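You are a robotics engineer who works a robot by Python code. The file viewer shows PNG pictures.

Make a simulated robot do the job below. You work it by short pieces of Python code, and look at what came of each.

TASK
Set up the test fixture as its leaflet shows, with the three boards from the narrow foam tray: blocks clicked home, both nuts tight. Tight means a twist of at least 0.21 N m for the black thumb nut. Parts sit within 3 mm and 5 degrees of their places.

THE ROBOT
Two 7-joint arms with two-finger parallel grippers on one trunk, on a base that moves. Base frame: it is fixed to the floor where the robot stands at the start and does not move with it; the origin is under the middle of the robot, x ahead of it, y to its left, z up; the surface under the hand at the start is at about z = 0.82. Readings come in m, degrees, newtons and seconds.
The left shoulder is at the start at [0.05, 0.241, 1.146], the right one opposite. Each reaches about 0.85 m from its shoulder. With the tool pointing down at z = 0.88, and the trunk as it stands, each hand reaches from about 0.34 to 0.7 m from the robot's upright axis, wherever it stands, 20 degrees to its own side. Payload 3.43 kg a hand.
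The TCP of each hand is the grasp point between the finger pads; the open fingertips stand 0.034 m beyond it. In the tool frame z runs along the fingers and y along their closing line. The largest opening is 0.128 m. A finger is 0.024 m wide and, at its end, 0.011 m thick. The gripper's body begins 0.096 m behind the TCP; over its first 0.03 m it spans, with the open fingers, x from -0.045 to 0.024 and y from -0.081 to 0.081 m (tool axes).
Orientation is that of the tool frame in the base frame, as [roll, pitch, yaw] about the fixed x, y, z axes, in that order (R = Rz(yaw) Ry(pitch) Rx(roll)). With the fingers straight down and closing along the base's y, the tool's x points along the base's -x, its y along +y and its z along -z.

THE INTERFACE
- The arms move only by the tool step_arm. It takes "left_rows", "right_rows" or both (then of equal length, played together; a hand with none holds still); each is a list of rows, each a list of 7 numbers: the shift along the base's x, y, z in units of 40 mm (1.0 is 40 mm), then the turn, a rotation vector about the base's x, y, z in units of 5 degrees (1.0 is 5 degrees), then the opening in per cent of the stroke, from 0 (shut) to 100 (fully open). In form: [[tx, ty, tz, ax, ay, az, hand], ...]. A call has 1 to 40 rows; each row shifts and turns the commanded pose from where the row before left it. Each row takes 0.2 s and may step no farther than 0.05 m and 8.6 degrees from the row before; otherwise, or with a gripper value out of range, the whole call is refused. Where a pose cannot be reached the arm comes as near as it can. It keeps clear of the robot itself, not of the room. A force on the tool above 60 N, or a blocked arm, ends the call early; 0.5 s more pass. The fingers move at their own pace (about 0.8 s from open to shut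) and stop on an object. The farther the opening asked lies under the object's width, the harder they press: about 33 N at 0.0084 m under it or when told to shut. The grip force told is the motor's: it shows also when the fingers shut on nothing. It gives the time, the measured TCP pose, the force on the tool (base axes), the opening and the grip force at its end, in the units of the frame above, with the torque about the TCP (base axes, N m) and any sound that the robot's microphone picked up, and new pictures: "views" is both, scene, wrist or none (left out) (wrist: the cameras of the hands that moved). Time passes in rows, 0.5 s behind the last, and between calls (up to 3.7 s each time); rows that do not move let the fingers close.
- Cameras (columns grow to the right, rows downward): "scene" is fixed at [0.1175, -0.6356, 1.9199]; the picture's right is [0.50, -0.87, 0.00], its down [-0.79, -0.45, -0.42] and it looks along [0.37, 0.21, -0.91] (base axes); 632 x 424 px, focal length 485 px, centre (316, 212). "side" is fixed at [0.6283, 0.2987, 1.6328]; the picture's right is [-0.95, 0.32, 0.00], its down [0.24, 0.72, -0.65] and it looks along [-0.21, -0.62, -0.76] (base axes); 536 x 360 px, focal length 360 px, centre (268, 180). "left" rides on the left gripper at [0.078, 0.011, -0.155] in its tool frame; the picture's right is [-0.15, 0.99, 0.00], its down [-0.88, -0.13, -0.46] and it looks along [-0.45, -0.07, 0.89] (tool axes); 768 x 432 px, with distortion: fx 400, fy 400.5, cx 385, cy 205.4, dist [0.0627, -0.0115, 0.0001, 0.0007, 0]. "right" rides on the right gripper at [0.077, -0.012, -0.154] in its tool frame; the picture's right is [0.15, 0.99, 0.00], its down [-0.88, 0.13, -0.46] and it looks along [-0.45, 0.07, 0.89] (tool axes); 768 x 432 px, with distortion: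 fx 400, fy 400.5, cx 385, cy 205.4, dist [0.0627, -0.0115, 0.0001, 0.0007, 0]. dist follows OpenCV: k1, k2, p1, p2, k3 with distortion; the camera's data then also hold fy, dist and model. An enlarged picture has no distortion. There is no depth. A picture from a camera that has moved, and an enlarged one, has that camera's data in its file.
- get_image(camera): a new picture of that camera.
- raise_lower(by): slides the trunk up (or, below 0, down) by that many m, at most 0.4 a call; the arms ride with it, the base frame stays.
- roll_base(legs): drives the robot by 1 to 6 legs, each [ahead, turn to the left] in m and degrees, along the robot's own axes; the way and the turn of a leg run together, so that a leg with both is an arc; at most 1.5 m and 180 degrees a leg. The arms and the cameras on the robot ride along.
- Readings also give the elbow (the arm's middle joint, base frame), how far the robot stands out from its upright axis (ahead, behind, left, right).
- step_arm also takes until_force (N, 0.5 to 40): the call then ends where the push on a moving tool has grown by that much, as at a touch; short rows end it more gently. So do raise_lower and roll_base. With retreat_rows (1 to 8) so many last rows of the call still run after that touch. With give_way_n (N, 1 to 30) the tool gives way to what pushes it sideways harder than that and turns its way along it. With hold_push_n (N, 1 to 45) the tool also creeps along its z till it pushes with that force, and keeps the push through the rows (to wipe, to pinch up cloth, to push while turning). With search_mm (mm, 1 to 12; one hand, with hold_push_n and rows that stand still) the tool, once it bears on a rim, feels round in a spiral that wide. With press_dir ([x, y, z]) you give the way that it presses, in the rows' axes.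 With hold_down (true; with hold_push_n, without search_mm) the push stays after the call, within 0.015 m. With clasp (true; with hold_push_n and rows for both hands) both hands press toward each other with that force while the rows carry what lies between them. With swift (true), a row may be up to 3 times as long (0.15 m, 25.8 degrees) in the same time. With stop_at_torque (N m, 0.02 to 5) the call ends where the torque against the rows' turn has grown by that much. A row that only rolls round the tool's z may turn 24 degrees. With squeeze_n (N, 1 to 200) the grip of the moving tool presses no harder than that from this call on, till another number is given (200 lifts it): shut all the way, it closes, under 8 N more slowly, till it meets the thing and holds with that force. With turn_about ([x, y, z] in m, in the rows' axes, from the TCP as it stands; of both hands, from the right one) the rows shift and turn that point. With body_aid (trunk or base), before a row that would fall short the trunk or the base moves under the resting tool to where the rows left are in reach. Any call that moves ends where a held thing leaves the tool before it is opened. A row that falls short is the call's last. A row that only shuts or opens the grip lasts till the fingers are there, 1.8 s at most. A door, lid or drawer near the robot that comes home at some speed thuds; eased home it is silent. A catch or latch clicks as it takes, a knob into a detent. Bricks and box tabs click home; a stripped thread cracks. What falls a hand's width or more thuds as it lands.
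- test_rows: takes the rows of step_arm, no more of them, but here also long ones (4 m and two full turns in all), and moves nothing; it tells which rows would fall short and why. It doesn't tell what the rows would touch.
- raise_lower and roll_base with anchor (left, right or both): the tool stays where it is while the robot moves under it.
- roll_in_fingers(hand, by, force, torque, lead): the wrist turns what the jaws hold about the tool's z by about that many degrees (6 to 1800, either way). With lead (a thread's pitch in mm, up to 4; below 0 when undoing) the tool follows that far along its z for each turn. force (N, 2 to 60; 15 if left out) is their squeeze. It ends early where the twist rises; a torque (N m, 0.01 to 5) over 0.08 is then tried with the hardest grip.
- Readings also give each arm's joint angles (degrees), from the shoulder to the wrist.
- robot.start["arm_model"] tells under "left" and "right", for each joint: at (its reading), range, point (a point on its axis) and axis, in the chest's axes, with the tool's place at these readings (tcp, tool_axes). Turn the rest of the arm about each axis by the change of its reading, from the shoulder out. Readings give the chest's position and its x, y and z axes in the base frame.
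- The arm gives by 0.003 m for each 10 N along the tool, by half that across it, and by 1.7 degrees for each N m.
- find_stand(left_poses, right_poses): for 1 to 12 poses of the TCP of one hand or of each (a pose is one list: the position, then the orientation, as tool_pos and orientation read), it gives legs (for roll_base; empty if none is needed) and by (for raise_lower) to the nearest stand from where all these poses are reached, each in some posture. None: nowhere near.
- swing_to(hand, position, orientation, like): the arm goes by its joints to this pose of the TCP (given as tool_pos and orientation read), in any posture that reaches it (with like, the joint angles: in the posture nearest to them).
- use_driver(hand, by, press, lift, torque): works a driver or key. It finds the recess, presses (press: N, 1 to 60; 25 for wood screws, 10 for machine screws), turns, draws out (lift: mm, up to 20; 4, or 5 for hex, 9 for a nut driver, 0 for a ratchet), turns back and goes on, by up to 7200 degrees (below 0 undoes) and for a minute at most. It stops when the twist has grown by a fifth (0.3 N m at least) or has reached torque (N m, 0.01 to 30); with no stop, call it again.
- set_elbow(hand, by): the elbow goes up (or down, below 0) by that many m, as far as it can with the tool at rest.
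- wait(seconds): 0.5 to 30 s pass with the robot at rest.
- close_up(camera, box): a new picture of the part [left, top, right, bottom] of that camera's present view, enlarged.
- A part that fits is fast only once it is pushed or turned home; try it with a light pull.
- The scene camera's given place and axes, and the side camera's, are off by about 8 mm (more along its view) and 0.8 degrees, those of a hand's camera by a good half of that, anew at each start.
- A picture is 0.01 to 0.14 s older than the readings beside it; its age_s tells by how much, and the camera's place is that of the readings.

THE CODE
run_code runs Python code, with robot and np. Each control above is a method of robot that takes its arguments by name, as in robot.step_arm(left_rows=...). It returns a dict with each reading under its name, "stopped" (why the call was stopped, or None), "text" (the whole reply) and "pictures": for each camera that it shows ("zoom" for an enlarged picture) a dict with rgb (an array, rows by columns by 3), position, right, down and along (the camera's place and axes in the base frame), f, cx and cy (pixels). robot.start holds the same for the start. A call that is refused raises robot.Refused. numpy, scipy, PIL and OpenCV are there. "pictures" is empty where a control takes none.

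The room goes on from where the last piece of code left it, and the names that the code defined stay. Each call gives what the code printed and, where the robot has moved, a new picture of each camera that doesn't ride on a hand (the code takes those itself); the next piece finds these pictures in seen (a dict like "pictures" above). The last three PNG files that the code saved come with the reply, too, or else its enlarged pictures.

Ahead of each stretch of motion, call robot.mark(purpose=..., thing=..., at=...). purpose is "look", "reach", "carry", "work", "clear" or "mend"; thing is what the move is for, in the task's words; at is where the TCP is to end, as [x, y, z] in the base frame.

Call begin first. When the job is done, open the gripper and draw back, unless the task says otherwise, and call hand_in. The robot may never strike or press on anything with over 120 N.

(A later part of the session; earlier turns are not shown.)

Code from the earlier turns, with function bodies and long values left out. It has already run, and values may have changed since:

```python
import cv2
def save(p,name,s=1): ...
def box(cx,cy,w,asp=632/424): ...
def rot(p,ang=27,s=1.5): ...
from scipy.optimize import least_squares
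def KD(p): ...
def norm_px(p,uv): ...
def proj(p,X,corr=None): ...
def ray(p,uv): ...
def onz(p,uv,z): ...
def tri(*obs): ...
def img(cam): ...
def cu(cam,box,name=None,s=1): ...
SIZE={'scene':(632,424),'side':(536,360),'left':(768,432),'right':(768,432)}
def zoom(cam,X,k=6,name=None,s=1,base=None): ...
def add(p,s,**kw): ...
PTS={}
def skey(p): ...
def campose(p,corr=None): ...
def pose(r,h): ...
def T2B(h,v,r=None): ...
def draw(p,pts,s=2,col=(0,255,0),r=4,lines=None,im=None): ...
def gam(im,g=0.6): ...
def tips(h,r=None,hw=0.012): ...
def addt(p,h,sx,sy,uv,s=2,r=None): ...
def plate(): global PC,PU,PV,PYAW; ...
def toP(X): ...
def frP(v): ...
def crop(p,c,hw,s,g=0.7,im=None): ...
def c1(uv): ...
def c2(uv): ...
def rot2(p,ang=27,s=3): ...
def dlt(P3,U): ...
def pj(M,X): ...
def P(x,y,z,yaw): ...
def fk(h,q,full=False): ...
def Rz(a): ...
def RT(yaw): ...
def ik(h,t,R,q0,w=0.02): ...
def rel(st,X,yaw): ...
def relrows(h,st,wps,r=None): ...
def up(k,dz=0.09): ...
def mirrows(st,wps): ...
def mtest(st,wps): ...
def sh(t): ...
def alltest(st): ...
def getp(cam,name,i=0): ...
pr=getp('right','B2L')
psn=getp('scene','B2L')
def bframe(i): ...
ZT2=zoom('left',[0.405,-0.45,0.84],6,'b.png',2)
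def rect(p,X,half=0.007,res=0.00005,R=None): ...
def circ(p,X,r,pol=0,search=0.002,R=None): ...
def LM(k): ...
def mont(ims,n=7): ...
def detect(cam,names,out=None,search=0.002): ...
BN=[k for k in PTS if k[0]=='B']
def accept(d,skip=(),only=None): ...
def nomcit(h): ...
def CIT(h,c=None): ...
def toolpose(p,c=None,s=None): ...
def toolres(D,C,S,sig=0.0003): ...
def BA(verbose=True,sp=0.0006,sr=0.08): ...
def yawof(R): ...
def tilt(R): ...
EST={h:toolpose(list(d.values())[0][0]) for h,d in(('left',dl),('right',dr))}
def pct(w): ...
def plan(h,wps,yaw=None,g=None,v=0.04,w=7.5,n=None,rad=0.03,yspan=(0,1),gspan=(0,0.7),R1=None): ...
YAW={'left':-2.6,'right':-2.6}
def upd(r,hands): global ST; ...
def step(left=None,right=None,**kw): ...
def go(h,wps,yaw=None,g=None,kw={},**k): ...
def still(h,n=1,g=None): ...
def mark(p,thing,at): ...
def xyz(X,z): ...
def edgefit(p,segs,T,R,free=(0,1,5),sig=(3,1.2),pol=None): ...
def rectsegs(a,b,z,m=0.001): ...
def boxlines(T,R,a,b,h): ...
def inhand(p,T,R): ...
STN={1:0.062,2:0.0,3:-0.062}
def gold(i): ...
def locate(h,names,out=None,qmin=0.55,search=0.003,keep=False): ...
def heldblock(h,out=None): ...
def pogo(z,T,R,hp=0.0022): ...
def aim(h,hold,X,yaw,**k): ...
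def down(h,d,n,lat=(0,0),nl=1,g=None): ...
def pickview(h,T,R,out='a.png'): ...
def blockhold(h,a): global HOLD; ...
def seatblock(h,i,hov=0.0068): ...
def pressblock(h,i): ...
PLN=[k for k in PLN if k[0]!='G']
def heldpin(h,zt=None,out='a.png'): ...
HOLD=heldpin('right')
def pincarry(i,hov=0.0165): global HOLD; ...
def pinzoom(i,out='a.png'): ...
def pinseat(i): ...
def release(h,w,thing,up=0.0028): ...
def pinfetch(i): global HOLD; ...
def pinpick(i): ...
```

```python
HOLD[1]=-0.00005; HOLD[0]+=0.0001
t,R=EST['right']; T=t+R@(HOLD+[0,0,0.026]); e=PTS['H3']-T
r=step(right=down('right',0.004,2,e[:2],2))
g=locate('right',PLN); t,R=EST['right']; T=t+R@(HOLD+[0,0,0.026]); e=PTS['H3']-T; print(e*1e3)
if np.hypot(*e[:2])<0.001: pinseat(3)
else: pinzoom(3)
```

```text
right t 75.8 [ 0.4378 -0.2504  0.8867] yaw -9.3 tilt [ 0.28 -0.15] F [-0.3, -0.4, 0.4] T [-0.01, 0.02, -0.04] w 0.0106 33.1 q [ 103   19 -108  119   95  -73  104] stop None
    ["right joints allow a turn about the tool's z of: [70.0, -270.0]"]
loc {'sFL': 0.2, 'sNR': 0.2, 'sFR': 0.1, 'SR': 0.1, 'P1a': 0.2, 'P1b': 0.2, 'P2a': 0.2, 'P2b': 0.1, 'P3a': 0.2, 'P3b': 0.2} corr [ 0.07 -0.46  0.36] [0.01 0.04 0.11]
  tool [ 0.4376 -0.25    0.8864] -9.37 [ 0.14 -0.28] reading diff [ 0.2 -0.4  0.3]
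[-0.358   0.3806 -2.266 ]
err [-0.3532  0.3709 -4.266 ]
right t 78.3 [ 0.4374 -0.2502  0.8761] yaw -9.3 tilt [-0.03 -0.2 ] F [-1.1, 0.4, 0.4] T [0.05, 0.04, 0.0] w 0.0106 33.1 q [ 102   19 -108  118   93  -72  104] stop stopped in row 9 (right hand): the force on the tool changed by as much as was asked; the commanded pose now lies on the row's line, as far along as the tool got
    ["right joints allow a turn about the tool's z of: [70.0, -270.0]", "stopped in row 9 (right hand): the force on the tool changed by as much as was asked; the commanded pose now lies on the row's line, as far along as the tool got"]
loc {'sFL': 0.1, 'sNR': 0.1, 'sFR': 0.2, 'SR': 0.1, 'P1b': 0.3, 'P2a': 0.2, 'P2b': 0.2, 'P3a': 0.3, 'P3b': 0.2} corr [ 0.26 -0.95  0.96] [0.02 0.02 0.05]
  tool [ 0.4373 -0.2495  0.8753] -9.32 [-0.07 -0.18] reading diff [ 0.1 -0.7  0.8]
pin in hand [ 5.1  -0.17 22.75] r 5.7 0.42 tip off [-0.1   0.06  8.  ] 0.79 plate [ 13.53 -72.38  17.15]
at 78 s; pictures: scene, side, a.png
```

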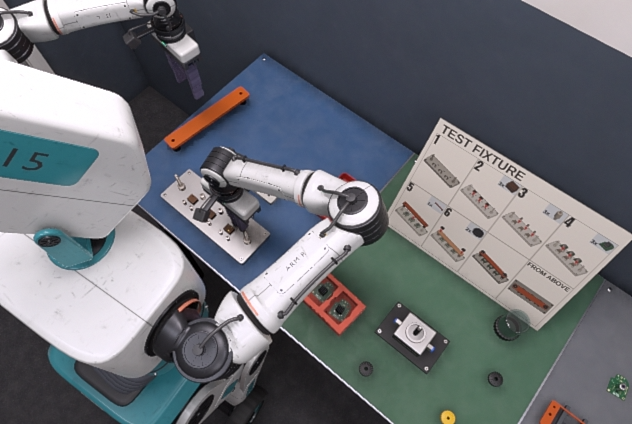

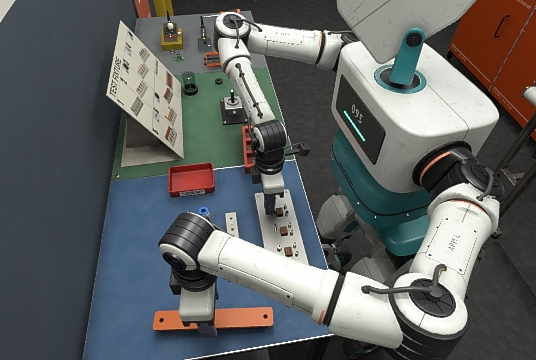

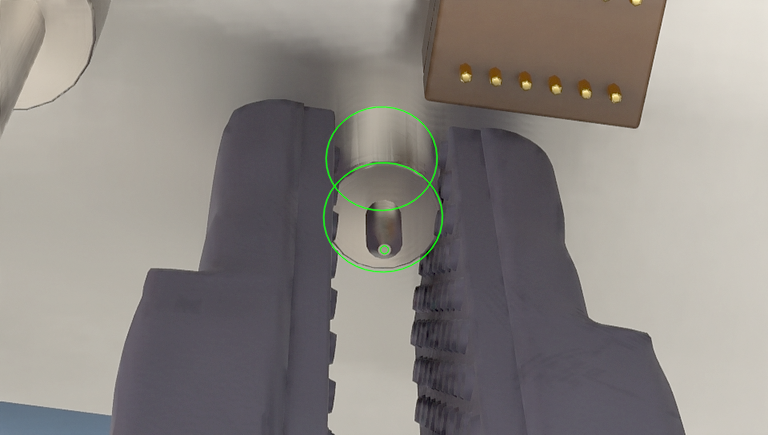

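```python
def bpose(i):
    Mb={'L':(0,.0155,0),'R':(0,-.0155,0),'H':(.0333,-.0105,0),'T':(.0393,0,0)}
    ks=[k for k in Mb if f'B{i}{k}' in PTS]; A=np.array([Mb[k] for k in ks]); Bq=np.array([PTS[f'B{i}{k}'] for k in ks])
    a=(A-A.mean(0))[:,:2]@[1,1j]; b=(Bq-Bq.mean(0))[:,:2]@[1,1j]; y=np.degrees(np.angle((b*a.conj()).sum())); o=Bq.mean(0)-Rz(y)@A.mean(0)
    return o,y,((Bq-o)@Rz(y)-A)*1e3
HS=np.array([0.0163,0,0.018])
def fins(): return [((-0.0075,u+d,0),(0.0075,u+d,0)) for u in np.linspace(-.0072,.0072,5) for d in(-.0008,.0008)]
lines=[]
for i in(1,2,3):
    o,y,e=bpose(i); print(i,o,y,e[:,:2].round(2).tolist()); R=Rz(y)
    for s in(-1,1):
        lines.append(np.array([xyz(o+R@[HS[0]+s*a,0.003+b,0],0.8495) for a,b in[(.012,-.012),(.023,-.012),(.023,.012),(.012,.012),(.012,-.012)]]))
    lines.append(o+np.array([HS+[a,b,0] for a,b in[(.008,.008),(.008,-.008),(-.008,-.008),(-.008,.008),(.008,.008)]])@R.T)
save(gam(draw(psn,[],2,lines=lines),0.8),'a.png'); save(gam(draw(pr,[],2,lines=lines),0.6),'b.png'); save(gam(draw(ZT2,[],2,lines=lines[2:3]),0.6)[200:700,100:800],'c.png')
```

```text
1 [ 0.4209 -0.4458  0.832 ] 156.9535401535134 [[-0.01, 0.0], [-0.01, 0.0], [0.03, -0.01]]
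2 [ 0.3818 -0.4969  0.832 ] -14.751172866580145 [[-0.03, -0.0], [-0.01, 0.01], [-0.01, -0.0], [0.05, -0.0]]
3 [ 0.3633 -0.5539  0.832 ] -3.340188053972774 [[-0.04, 0.01], [-0.01, 0.01], [0.03, -0.01], [0.02, -0.01]]
at 78 s; pictures: a.png, b.png, c.png
```

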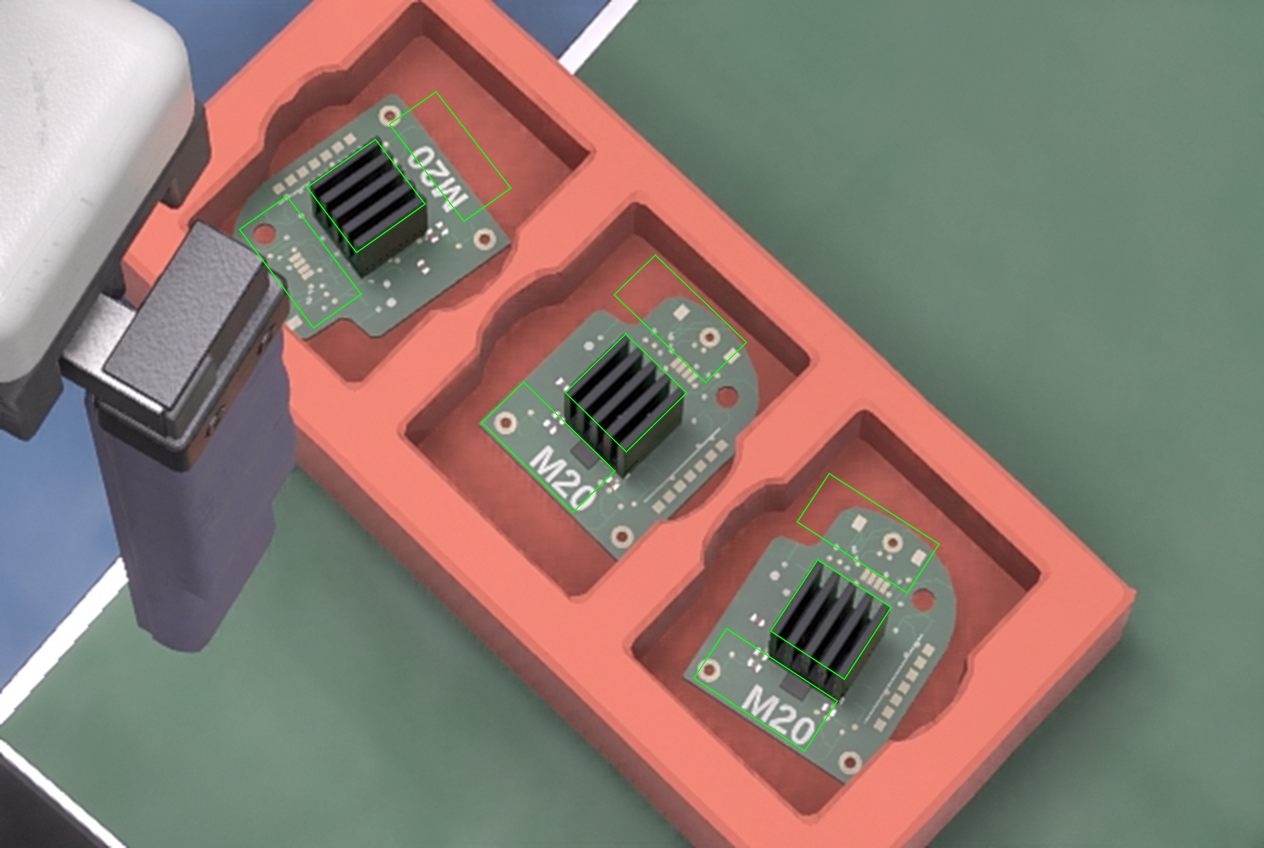

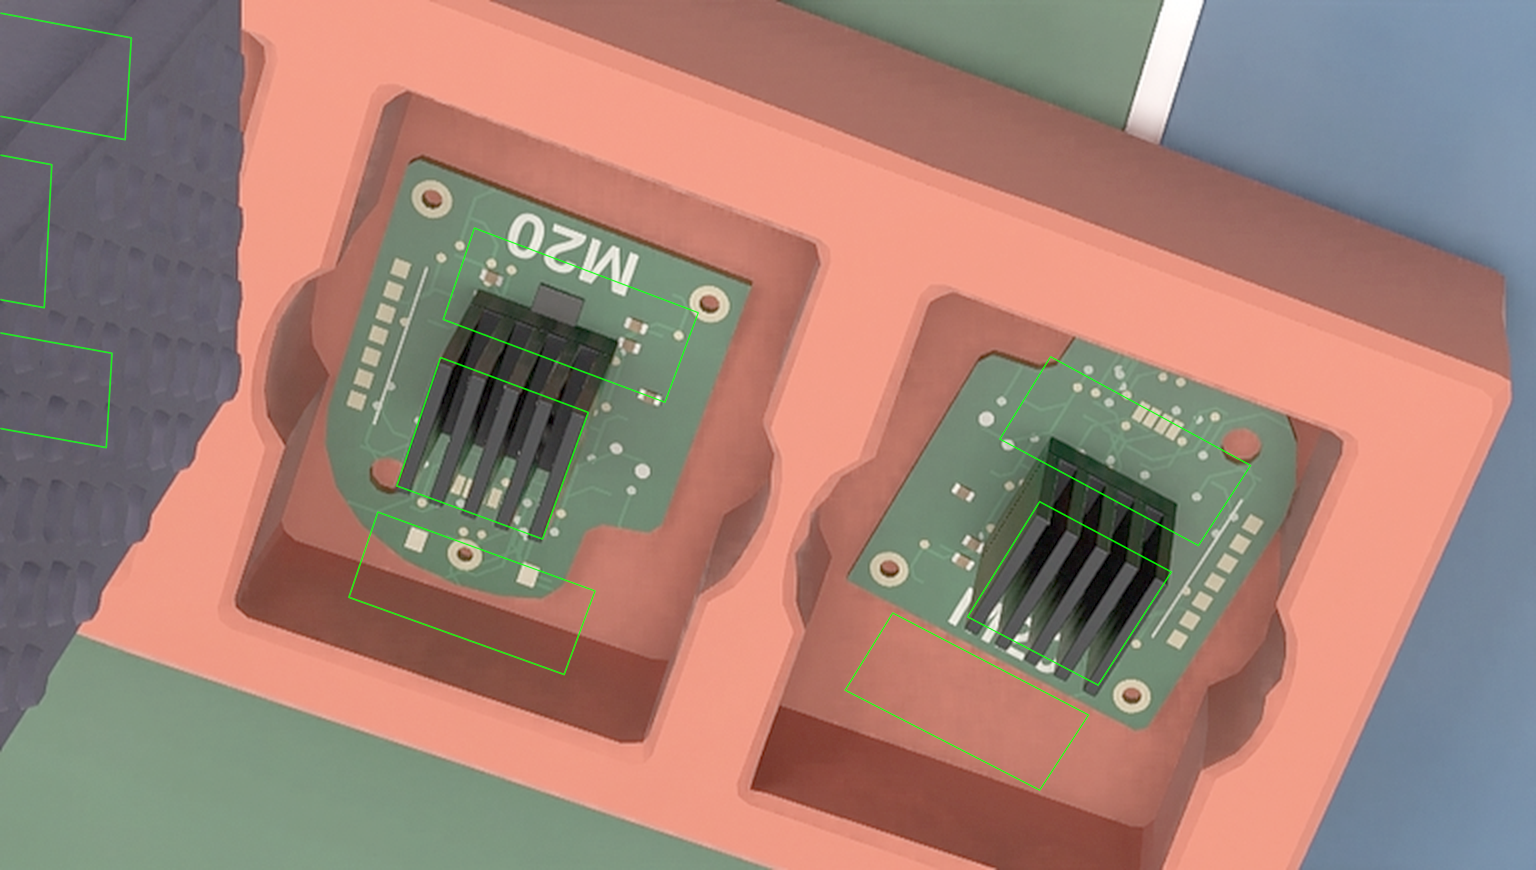

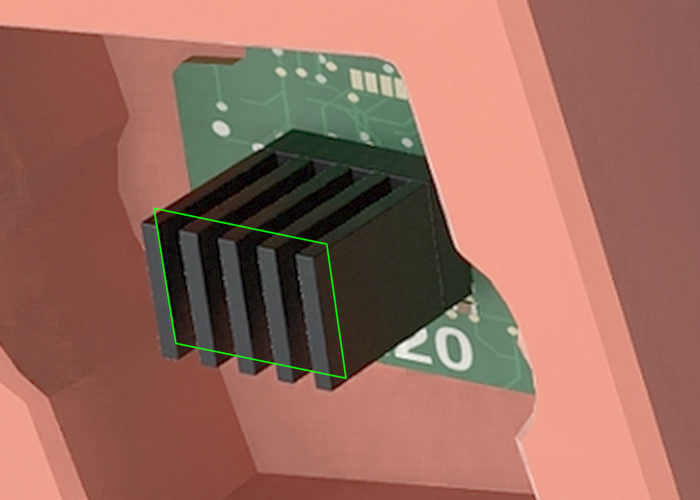

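```python
HS=np.array([0.0158,0,0.0192]); GB=np.array([HS[0],0.003,0.0085+0.034])
def bpick(i): o,y,e=bpose(i); return o+Rz(y)@GB,y+90
def bplace(s): return frP([0.0135-0.0333,STN[s],0.0176])+Rz(PYAW)@GB
def test(h,wps):
    t=EST[h][0]; y0=YAW[h]; rows=[]
    for X,y in wps: rows.append([*map(float,(np.array(X)-t)/0.04),0,0,float(y-y0)/5,20]); t=np.array(X);y0=y
    return robot.test_rows(**{h+'_rows':rows})['text']
t=EST['right'][0]; X1,y1=bpick(1); X2,y2=bpick(2); X3,y3=bpick(3); Z=0.955
print(test('right',[(xyz(t,Z),-9),(xyz(X1,Z),-70),(xyz(X1,0.92),y1-360),(X1,y1-360),(xyz(X1,0.92),y1-360),(xyz(bplace(1),Z),80.5),(bplace(1),80.5)]))
print(test('right',[(xyz(t,Z),-9),(xyz(X1,Z),y1),(X1,y1),(xyz(X1,Z),y1),(xyz(bplace(1),Z),80.5),(bplace(1),80.5)]))
for s in(1,3): print(test('right',[(xyz(t,Z),-9),(xyz(X1,Z),y1-180),(X1,y1-180),(xyz(X1,Z),y1-180),(xyz(bplace(s),Z),260.5),(bplace(s),260.5)]))
print(test('right',[(xyz(t,Z),-9),(xyz(X3,Z),y3),(X3,y3),(xyz(X3,Z),y3),(xyz(bplace(1),Z),80.5),(bplace(1),80.5),(xyz(bplace(1),Z),80.5),(xyz(X2,Z),y2),(X2,y2),(xyz(X2,Z),y2),(xyz(bplace(2),Z),80.5),(bplace(2),80.5)]))
```

```text
right hand would fall short: row 3, 4, 5 (row 3: joint 3, 7 at its end (1 is at the shoulder); short by 0.005 m and 6.0 degrees; another posture of the arm reaches the last pose; with body_aid the robot looks for a place from which the rows are in reach)
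right hand would fall short: row 3, 4 (row 3: joint 7 at its end (1 is at the shoulder); short by 0.068 m and 2.0 degrees; another posture of the arm reaches the last pose; with body_aid the robot looks for a place from which the rows are in reach)
every row is in reach
every row is in reach
every row is in reach
at 78 s; pictures: scene, side
```

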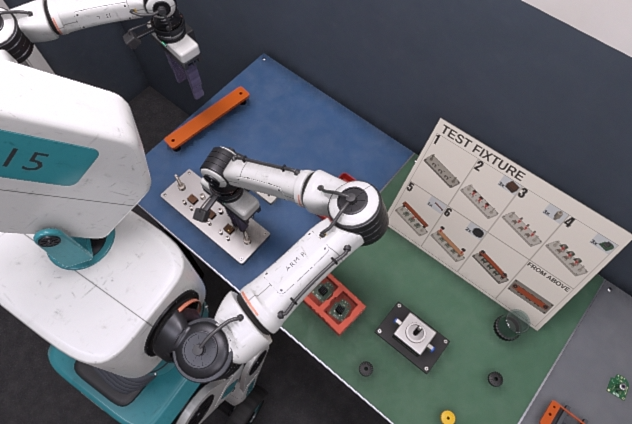

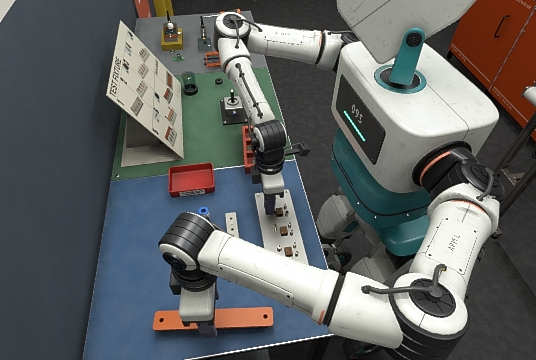

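```python
release('right',0.0235,'locating pin',0.0)
t=EST['right'][0]; mark('reach','board',X3)
r=go('right',[xyz(t,0.965),xyz(X3,0.945),xyz(X3,0.893)],y3,rad=0.03,yspan=(0.18,0.88))
g=locate('right',BN+['vNL','vFL'],'b.png')
z=zoom('right',xyz(X3,0.845),3); save(gam(draw(z,[],1.5)),'a.png')
ims=[]
for i in(1,2,3):
    ob=[]
    for cam in('scene','side'):
        X=PTS[f'H{i}']+[0,0,0.016]; z=zoom(cam,X,6); Xn,rr,q,im=circ(z,X,0.0058,0,0.002); ob.append((z,proj(z,Xn))); ims.append(im)
    X,e=tri(*ob); print(i,toP(X)*1e3,e)
save(mont(ims),'c.png')
```

```text
right t 79.2 [ 0.4387 -0.2495  0.8764] yaw -9.4 tilt [0.41 0.03] F [0.0, 0.7, 0.5] T [-0.04, 0.0, 0.03] w 0.0234 0.0 q [ 102   19 -108  119   93  -72  104] stop None
    ["right joints allow a turn about the tool's z of: [70.0, -270.0]"]
right t 83.7 [ 0.3799 -0.5513  0.8922] yaw 86.6 tilt [-0.3   0.02] F [0.2, 0.3, 0.7] T [0.0, -0.06, 0.01] w 0.0234 0.0 q [  99   90 -104  138   87  -87  -41] stop None
    ["right joints allow a turn about the tool's z of: [210.0, -130.0]"]
loc {'B2L': 0.2, 'B3L': 0.4, 'B3T': 0.5} corr [ 0.88  0.14 -1.87] [-0.02  0.01  0.02]
  tool [ 0.3789 -0.5521  0.8931] 86.58 [-0.24 -0.05] reading diff [ 1.   0.8 -0.9]
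1 [13.6502 51.5242 15.9585] [0.0002 0.0002]
2 [ 13.6179 -10.5552  15.923 ] [0.0001 0.0001]
3 [ 13.8013 -72.2466  15.7423] [0. 0.]
at 84 s; pictures: scene, side, b.png, a.png, c.png
```

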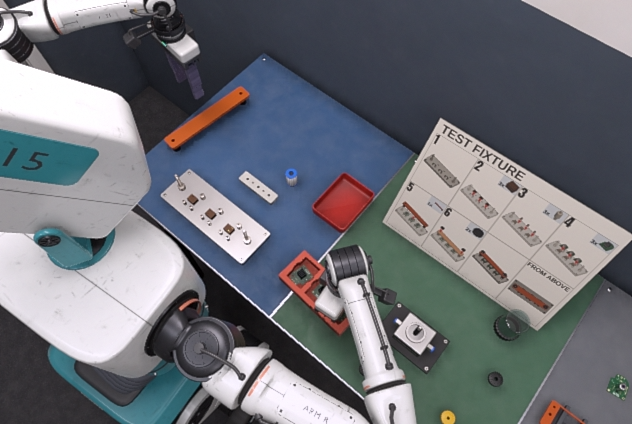

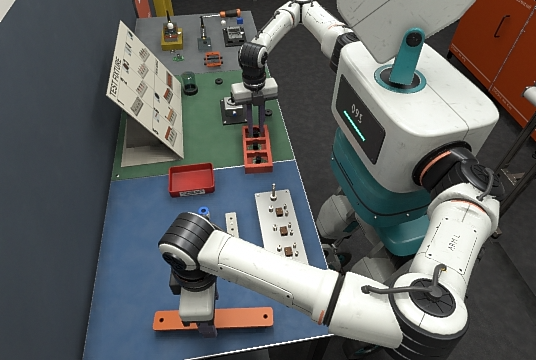

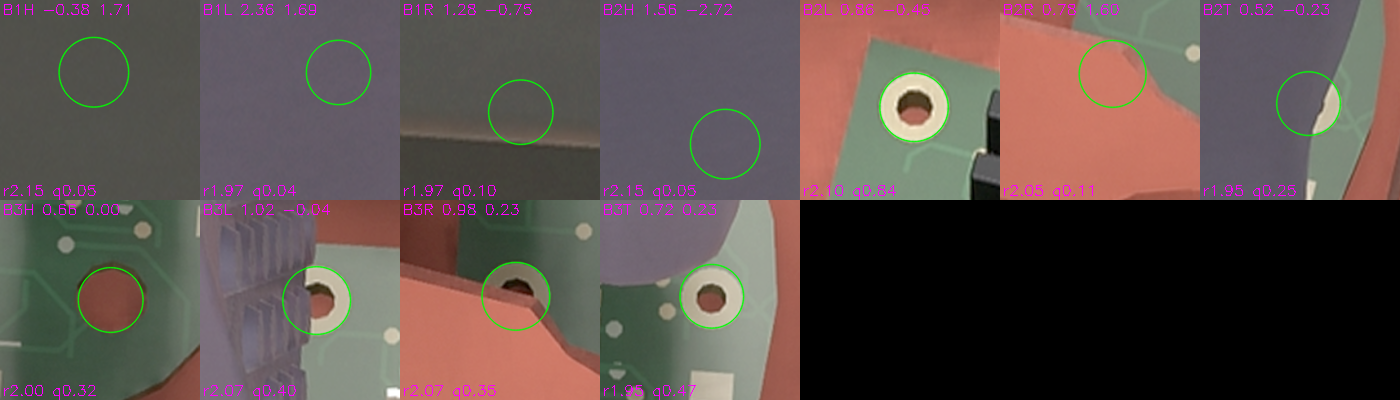

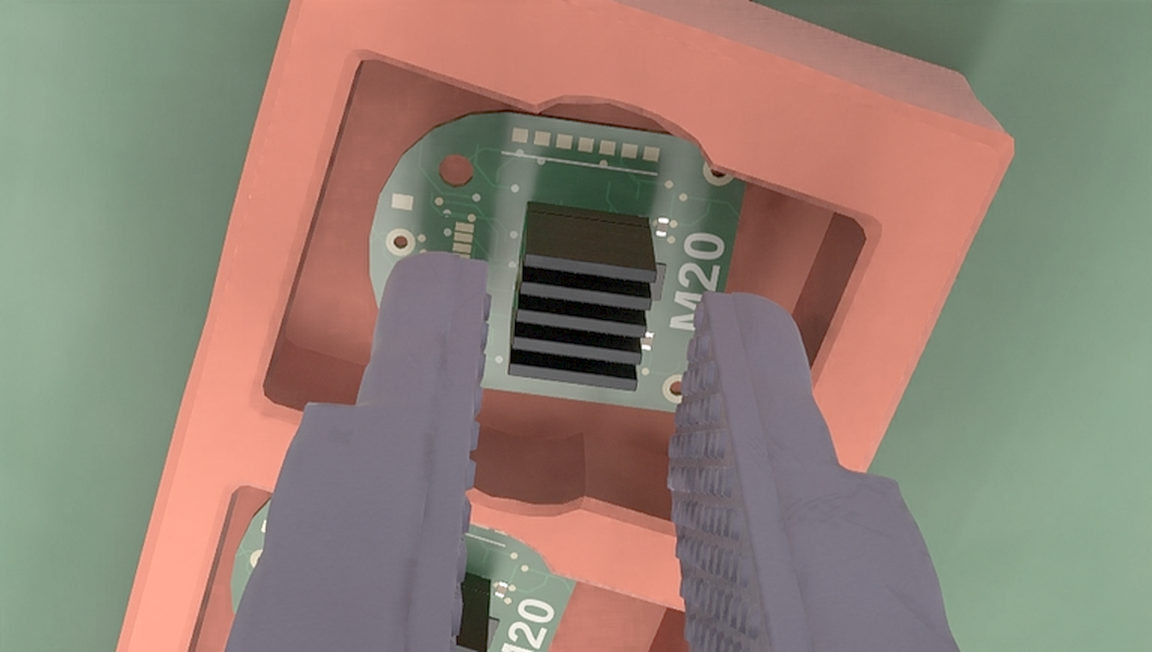

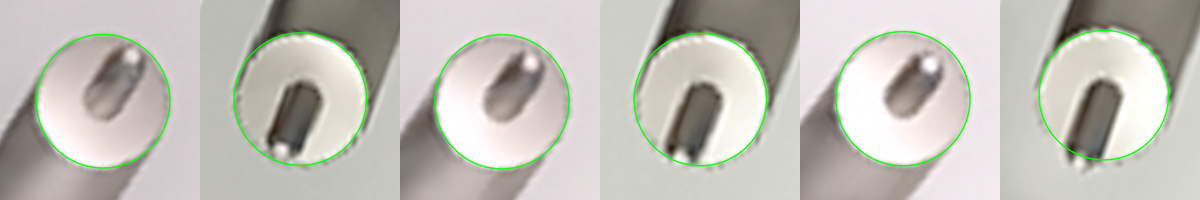

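```python
MB={'L':((0,.0155,0),.0021,1),'R':((0,-.0155,0),.0021,1),'H':((.0333,-.0105,0),.00215,0),'T':((.0393,0,0),.00195,1)}
def heldboard(h,out='a.png',out2='b.png',zfree=True,qmin=0.3,search=0.002):
    global HB
    t,Rt=EST[h]; o=t+Rt@HB[0]; R=Rt@HB[1]; z=zoom(h,o+R@[0.018,-0.003,0],3.6); ob=[]; ims=[]
    for k,(m,rad,pol) in MB.items():
        Xn,rr,q,im=circ(z,o+R@m,rad,pol,search,R); cv2.putText(im,f'{k} q{q:.2f}',(2,14),0,0.5,(255,0,255),1); ims.append(im)
        if q>qmin: ob.append((k,np.array(m),proj(z,Xn)))
    def PR(x): return o+R@x[:3]*1e-3,R@Rz(x[3])
    def f(x): a,B=PR(x); return np.concatenate([(proj(z,a+B@m)-uv)/0.3 for k,m,uv in ob]+[x*[.01,.01,1 if zfree else 100,.3]])
    s=least_squares(f,np.zeros(4)); o,R=PR(s.x); HB=(Rt.T@(o-t),Rt.T@R)
    print('board',[k for k,_,_ in ob],'change',s.x.round(2),'res',(s.fun[:-4]*.3).round(1),'HS in hand',((HB[0]+HB[1]@[HS[0],0,0])*1e3).round(2),'hole',(toP(o+R@MB['H'][0])*1e3).round(2),'yaw',round(np.degrees(np.arctan2(R[1,0],R[0,0]))-PYAW,2))
    if out2: save(mont(ims),out2)
    if out: save(gam(draw(z,[o+R@m[0] for m in MB.values()],1.5)),out)
    return o,R
def boardgrip(i):
    global HB
    X,y=bpick(i); y=YAW['right']+(y-YAW['right']+90)%180-90
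    r=go('right',[X],y,n=3)
    E=toolpose(img('right')); E=((E[0]+EST['right'][0])/2,E[1]); o,yb,_=bpose(i); a=E[1].T@(o-E[0]); B=E[1].T@Rz(yb)
    print('HS in hand before',(a+B@[HS[0],0,0])*1e3)
    r=step(right=still('right',1,0),squeeze_n=18)
    a[1]-=(a+B@[HS[0],0,0])[1]; HB=(a,B); EST['right']=toolpose(img('right')); heldboard('right',search=0.003)
boardgrip(3)
```

```text
right t 84.7 [ 0.3787 -0.5531  0.8741] yaw 86.7 tilt [0.22 0.29] F [0.2, -0.5, -0.1] T [0.01, 0.02, -0.03] w 0.0234 0.0 q [  96   90 -106  138   83  -84  -41] stop None
    ["right joints allow a turn about the tool's z of: [210.0, -130.0]"]
HS in hand before [ 3.3472  0.2003 42.0814]
right t 85.9 [ 0.3799 -0.5524  0.8747] yaw 86.6 tilt [0.22 0.39] F [0.6, -0.3, -0.5] T [-0.04, -0.02, -0.02] w 0.0149 16.0 q [  96   90 -106  138   83  -84  -41] stop None
    ["right joints allow a turn about the tool's z of: [210.0, -130.0]"]
board ['R', 'T'] change [ 0.05  0.51  0.38 -0.03] res [-0.  0.  0. -0.] HS in hand [ 2.84 -0.05 41.7 ] hole [  30.44 -389.87   -3.74] yaw 6.1
at 86 s; pictures: scene, side, b.png, a.png
```

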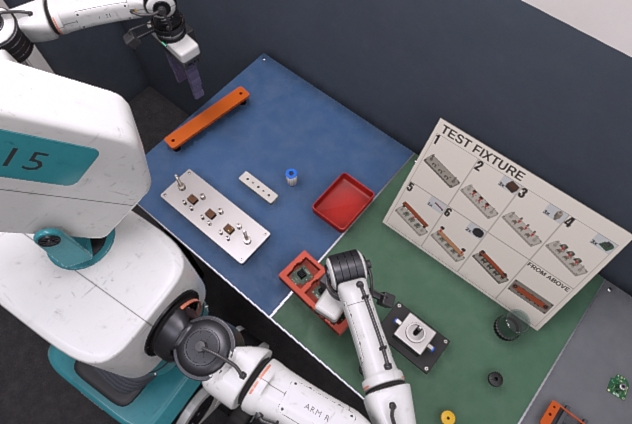

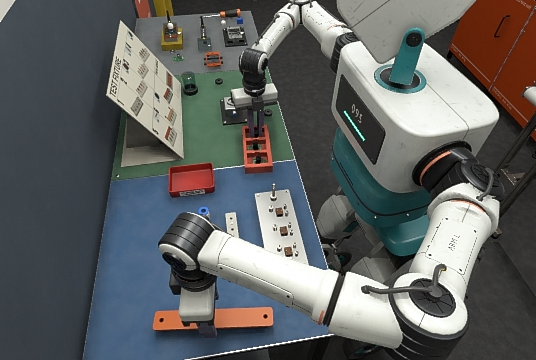

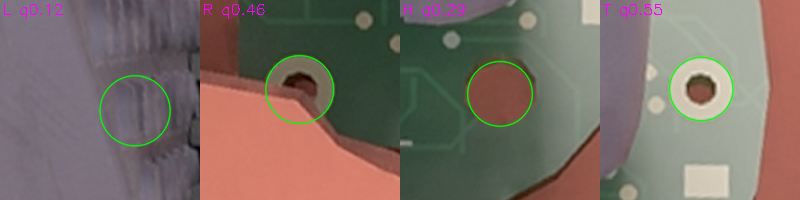

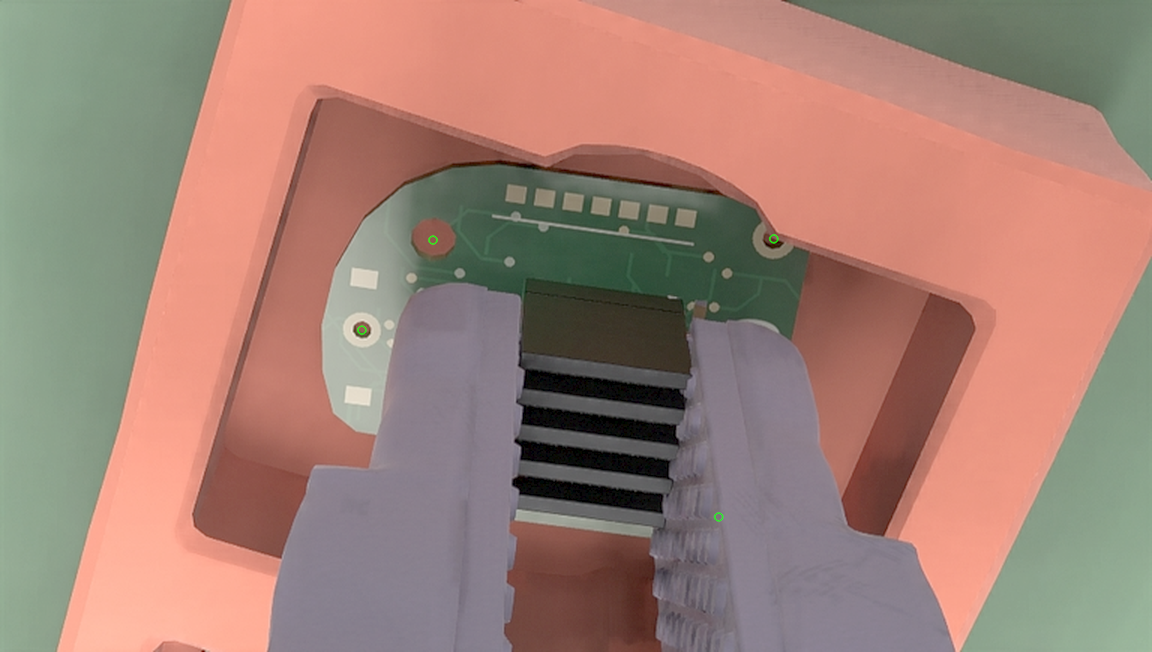

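```python
for i in(1,2,3): PTS[f'L{i}']=PTS[f'H{i}']+[0,0,0.024]
_LM=LM
def LM(k): return (0.0006,1) if k[0]=='L' else _LM(k)
def btarget(s,zt,yref):
    Rb=Rz(PYAW); Rt=Rb@HB[1].T; y=yawof(Rt); y=yref+(y-yref+180)%360-180
    o=xyz(PTS[f'H{s}'],PC[2]+zt)-Rb@MB['H'][0]
    return o-RT(y)@HB[0],y
def boardcarry(s,yref,drift=(0,0,0)):
    X,y=btarget(s,0.030,yref); t=EST['right'][0]+drift; mark('carry','board',X-[0,0,0.0124])
    r=go('right',[xyz(t,0.97),xyz(X,0.97),X],y,rad=0.04,yspan=(0.17,0.85))
    g=locate('right',PLN,'c.png'); return heldboard('right')
o,R=boardcarry(1,80.5,(0,0.002,0))
```

```text
right t 89.7 [ 0.4381 -0.1119  0.907 ] yaw 80.6 tilt [-0.21 -0.07] F [-0.5, 0.0, 0.1] T [0.04, 0.0, 0.02] w 0.0149 15.4 q [ 102   -6 -101   96  101  -77   16] stop None
    ["right joints allow a turn about the tool's z of: [160.0, -190.0]"]
loc {'sFL': 0.1, 'P1b': 0.2, 'P2a': 0.1, 'P2b': 0.3} corr [-0.37 -0.87 -2.01] [0.02 0.   0.01]
  tool [ 0.4378 -0.112   0.908 ] 80.43 [-0.14  0.03] reading diff [ 0.3  0.1 -1. ]
board ['R', 'H', 'T'] change [-0.02 -0.13  0.3   0.02] res [-0.  -0.   0.1  0.  -0.  -0. ] HS in hand [ 2.96 -0.04 41.4 ] hole [13.81 50.14 31.23] yaw -0.08
at 90 s; pictures: scene, side, c.png, b.png, a.png
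```

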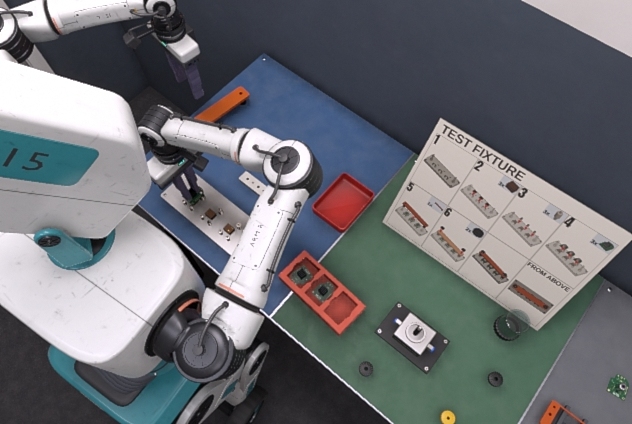

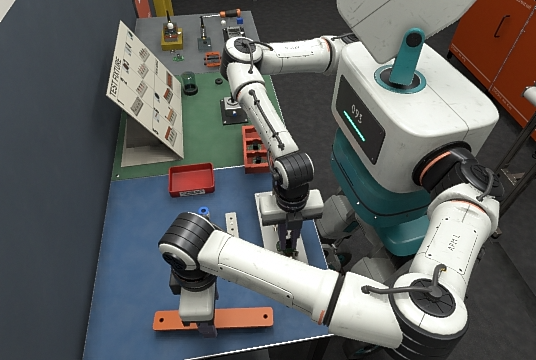

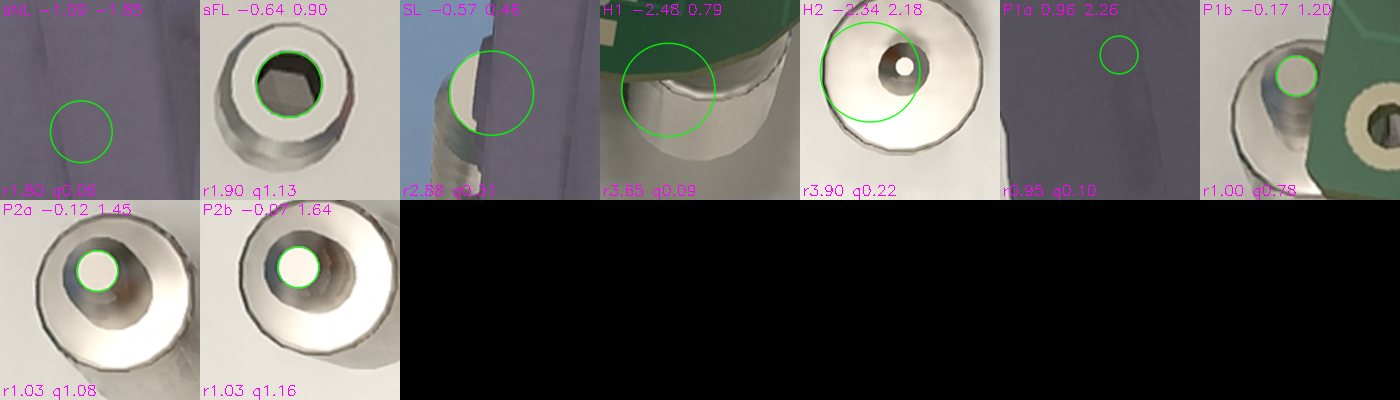

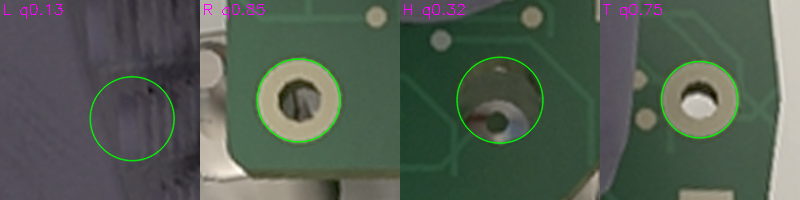

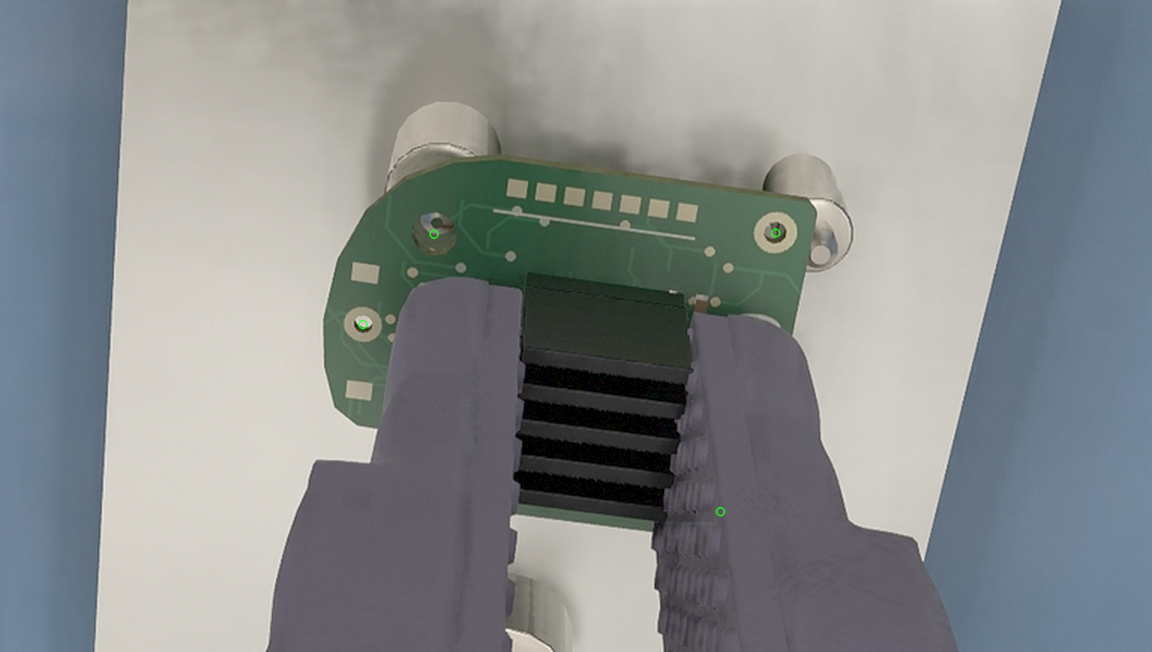

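```python
PLN=[k for k in PLN if k[0]!='H']
def boardalign(s,yref,zt=0.0266):
    X,y=btarget(s,zt,yref); r=step(right=plan('right',[X],y,n=2))
    g=locate('right',PLN+[f'L{j}' for j in(1,2,3) if j>s]); return heldboard('right',out2=None,zfree=False,search=0.001)
o,R=boardalign(1,80.5)
```

```text
right t 90.4 [ 0.4374 -0.1103  0.9029] yaw 80.6 tilt [-0.11 -0.08] F [-0.2, -0.2, -1.0] T [0.01, -0.01, -0.02] w 0.0149 15.5 q [ 101   -6 -101   96  100  -77   16] stop None
    ["right joints allow a turn about the tool's z of: [160.0, -190.0]"]
loc {'sFL': 0.3, 'P1b': 0.3, 'P2a': 0.2, 'P2b': 0.7, 'L2': 3.1} corr [ 0.08  0.86 -0.19] [-0.02 -0.07  0.04]
  tool [ 0.438  -0.1105  0.9034] 80.46 [-0.05 -0.09] reading diff [-0.6  0.2 -0.5]
board ['R', 'H', 'T'] change [ 0.01  0.   -0.    0.01] res [ 0.   0.  -0.1  0.   0.  -0. ] HS in hand [ 2.96 -0.04 41.4 ] hole [13.88 51.56 26.65] yaw -0.03
at 90 s; pictures: scene, side, a.png
```

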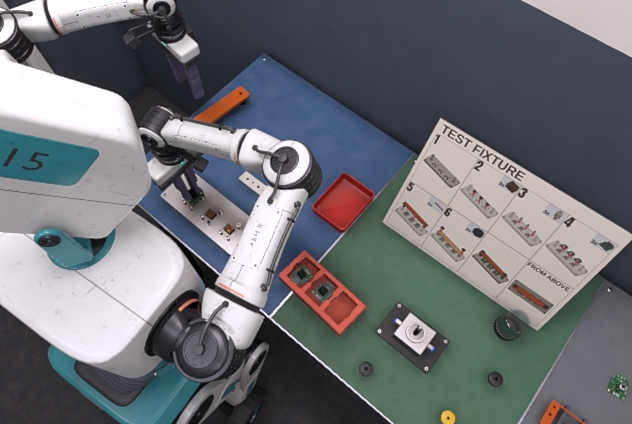

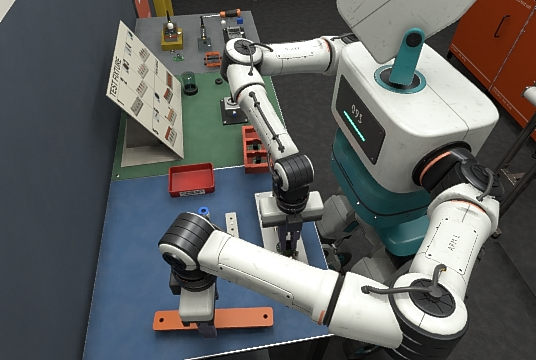

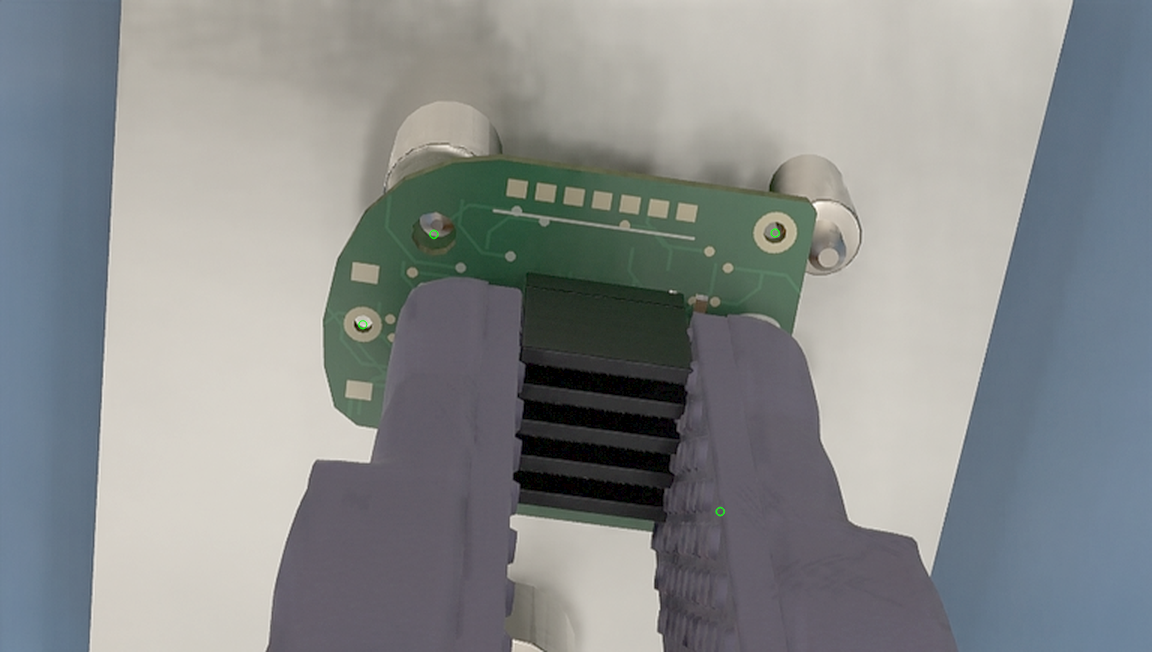

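```python
def boardseat(s,o,R):
    Hh=o+R@MB['H'][0]; e=PTS[f'H{s}']+PV*0.0001-Hh; print('err',e*1e3); assert np.hypot(*e[:2])<0.0011
    r=step(right=down('right',Hh[2]-PC[2]-0.0176+0.0013,6,e[:2],1),until_force=5)
    g=locate('right',PLN); return heldboard('right',out2=None,zfree=False,search=0.001)
o,R=boardseat(1,o,R)
```

```text
err [ -0.2819   0.0089 -26.6499]
right t 91.8 [ 0.4373 -0.1113  0.8938] yaw 80.6 tilt [-0.11 -0.08] F [0.4, -0.8, 4.6] T [-0.04, -0.01, 0.02] w 0.0149 15.4 q [ 100   -6 -102   96  100  -76   16] stop None
    ["right joints allow a turn about the tool's z of: [160.0, -190.0]"]
loc {'sFL': 0.1, 'P1b': 0.1, 'P2a': 0.1, 'P2b': 0.2} corr [-0.35 -0.07 -1.24] [ 0.01 -0.01  0.02]
  tool [ 0.4384 -0.1107  0.8944] 80.46 [-0.18 -0.02] reading diff [-1.1 -0.6 -0.6]
board ['R', 'H', 'T'] change [-0.03  0.02 -0.    0.04] res [ 0.1  0.1 -0.2 -0.4  0.2  0.3] HS in hand [ 2.93 -0.01 41.4 ] hole [14.2  51.56 17.64] yaw 0.01
at 92 s; pictures: scene, side, a.png
```

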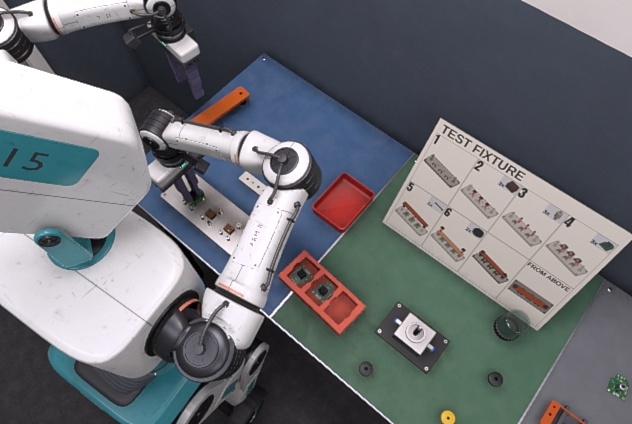

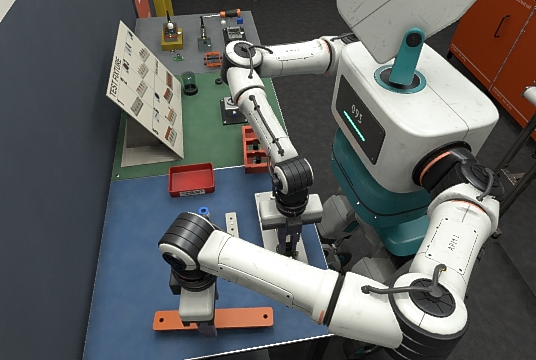

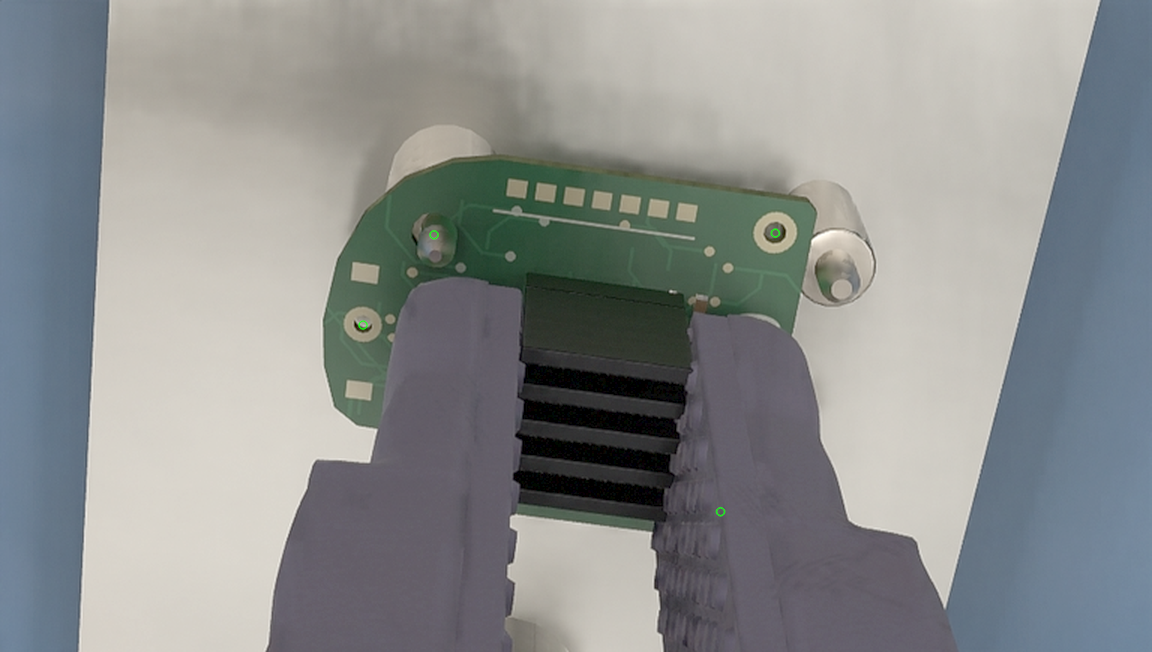

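```python
release('right',0.0235,'board',0.0013)
def checkboard(s,cams=('scene','side')):
    o=frP([0.0135-0.0333,STN[s],0.0176]); R=Rz(PYAW); ims=[]; zs=[zoom(c,o+R@[0.016,0,0],6) for c in cams]
    for z in zs:
        print(z['cam'],s,{k:((circ(z,o+R@m,rad,pol,0.002)[0]-o-R@m)@R*1e3).round(1)[:2].tolist() for k,(m,rad,pol) in MB.items() if k!='H'})
        W,H=SIZE[z['cam']]; ims.append(crop(z,(W/2,H/2),80,3,im=draw(z,[o+R@m[0] for m in MB.values()],3,r=2)))
    return np.hstack(ims)
t=EST['right'][0]; mark('reach','board',X2)
r=go('right',[xyz(t,0.96),xyz(X2,0.955),xyz(X2,0.893)],y2,rad=0.03,yspan=(0.18,0.88))
BN=[k for k in BN if k[1]!='3']
g=locate('right',BN)
z=zoom('right',xyz(X2,0.845),3); save(gam(draw(z,[PTS[k] for k in BN],1.5)),'a.png')
save(checkboard(1),'b.png')
```

```text
right t 92.5 [ 0.4372 -0.1115  0.8936] yaw 80.6 tilt [0.13 0.18] F [0.2, 0.2, -0.9] T [0.0, -0.02, -0.01] w 0.0232 0.1 q [ 101   -6 -102   96   99  -76   17] stop None
    ["right joints allow a turn about the tool's z of: [160.0, -190.0]"]
right t 95.9 [ 0.3974 -0.4974  0.8931] yaw 75.5 tilt [0.32 0.02] F [-1.0, 0.3, -0.1] T [-0.02, -0.02, 0.01] w 0.0232 0.0 q [ 102   77 -108  139   87  -84  -17] stop None
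    ["right joints allow a turn about the tool's z of: [180.0, -150.0]"]
loc {'B1H': 0.4, 'B2H': 0.5, 'B2L': 0.4, 'B2R': 0.2, 'B2T': 0.5} corr [-0.52 -0.52 -0.32] [-0.02  0.   -0.  ]
  tool [ 0.3965 -0.4979  0.8941] 75.53 [0.27 0.01] reading diff [ 0.9  0.5 -1. ]
scene 1 {'L': [0.7, 0.0], 'R': [0.7, 0.1], 'T': [0.7, -0.0]}
side 1 {'L': [0.6, -0.0], 'R': [0.6, -0.0], 'T': [0.6, 0.0]}
at 96 s; pictures: scene, side, a.png, b.png
```

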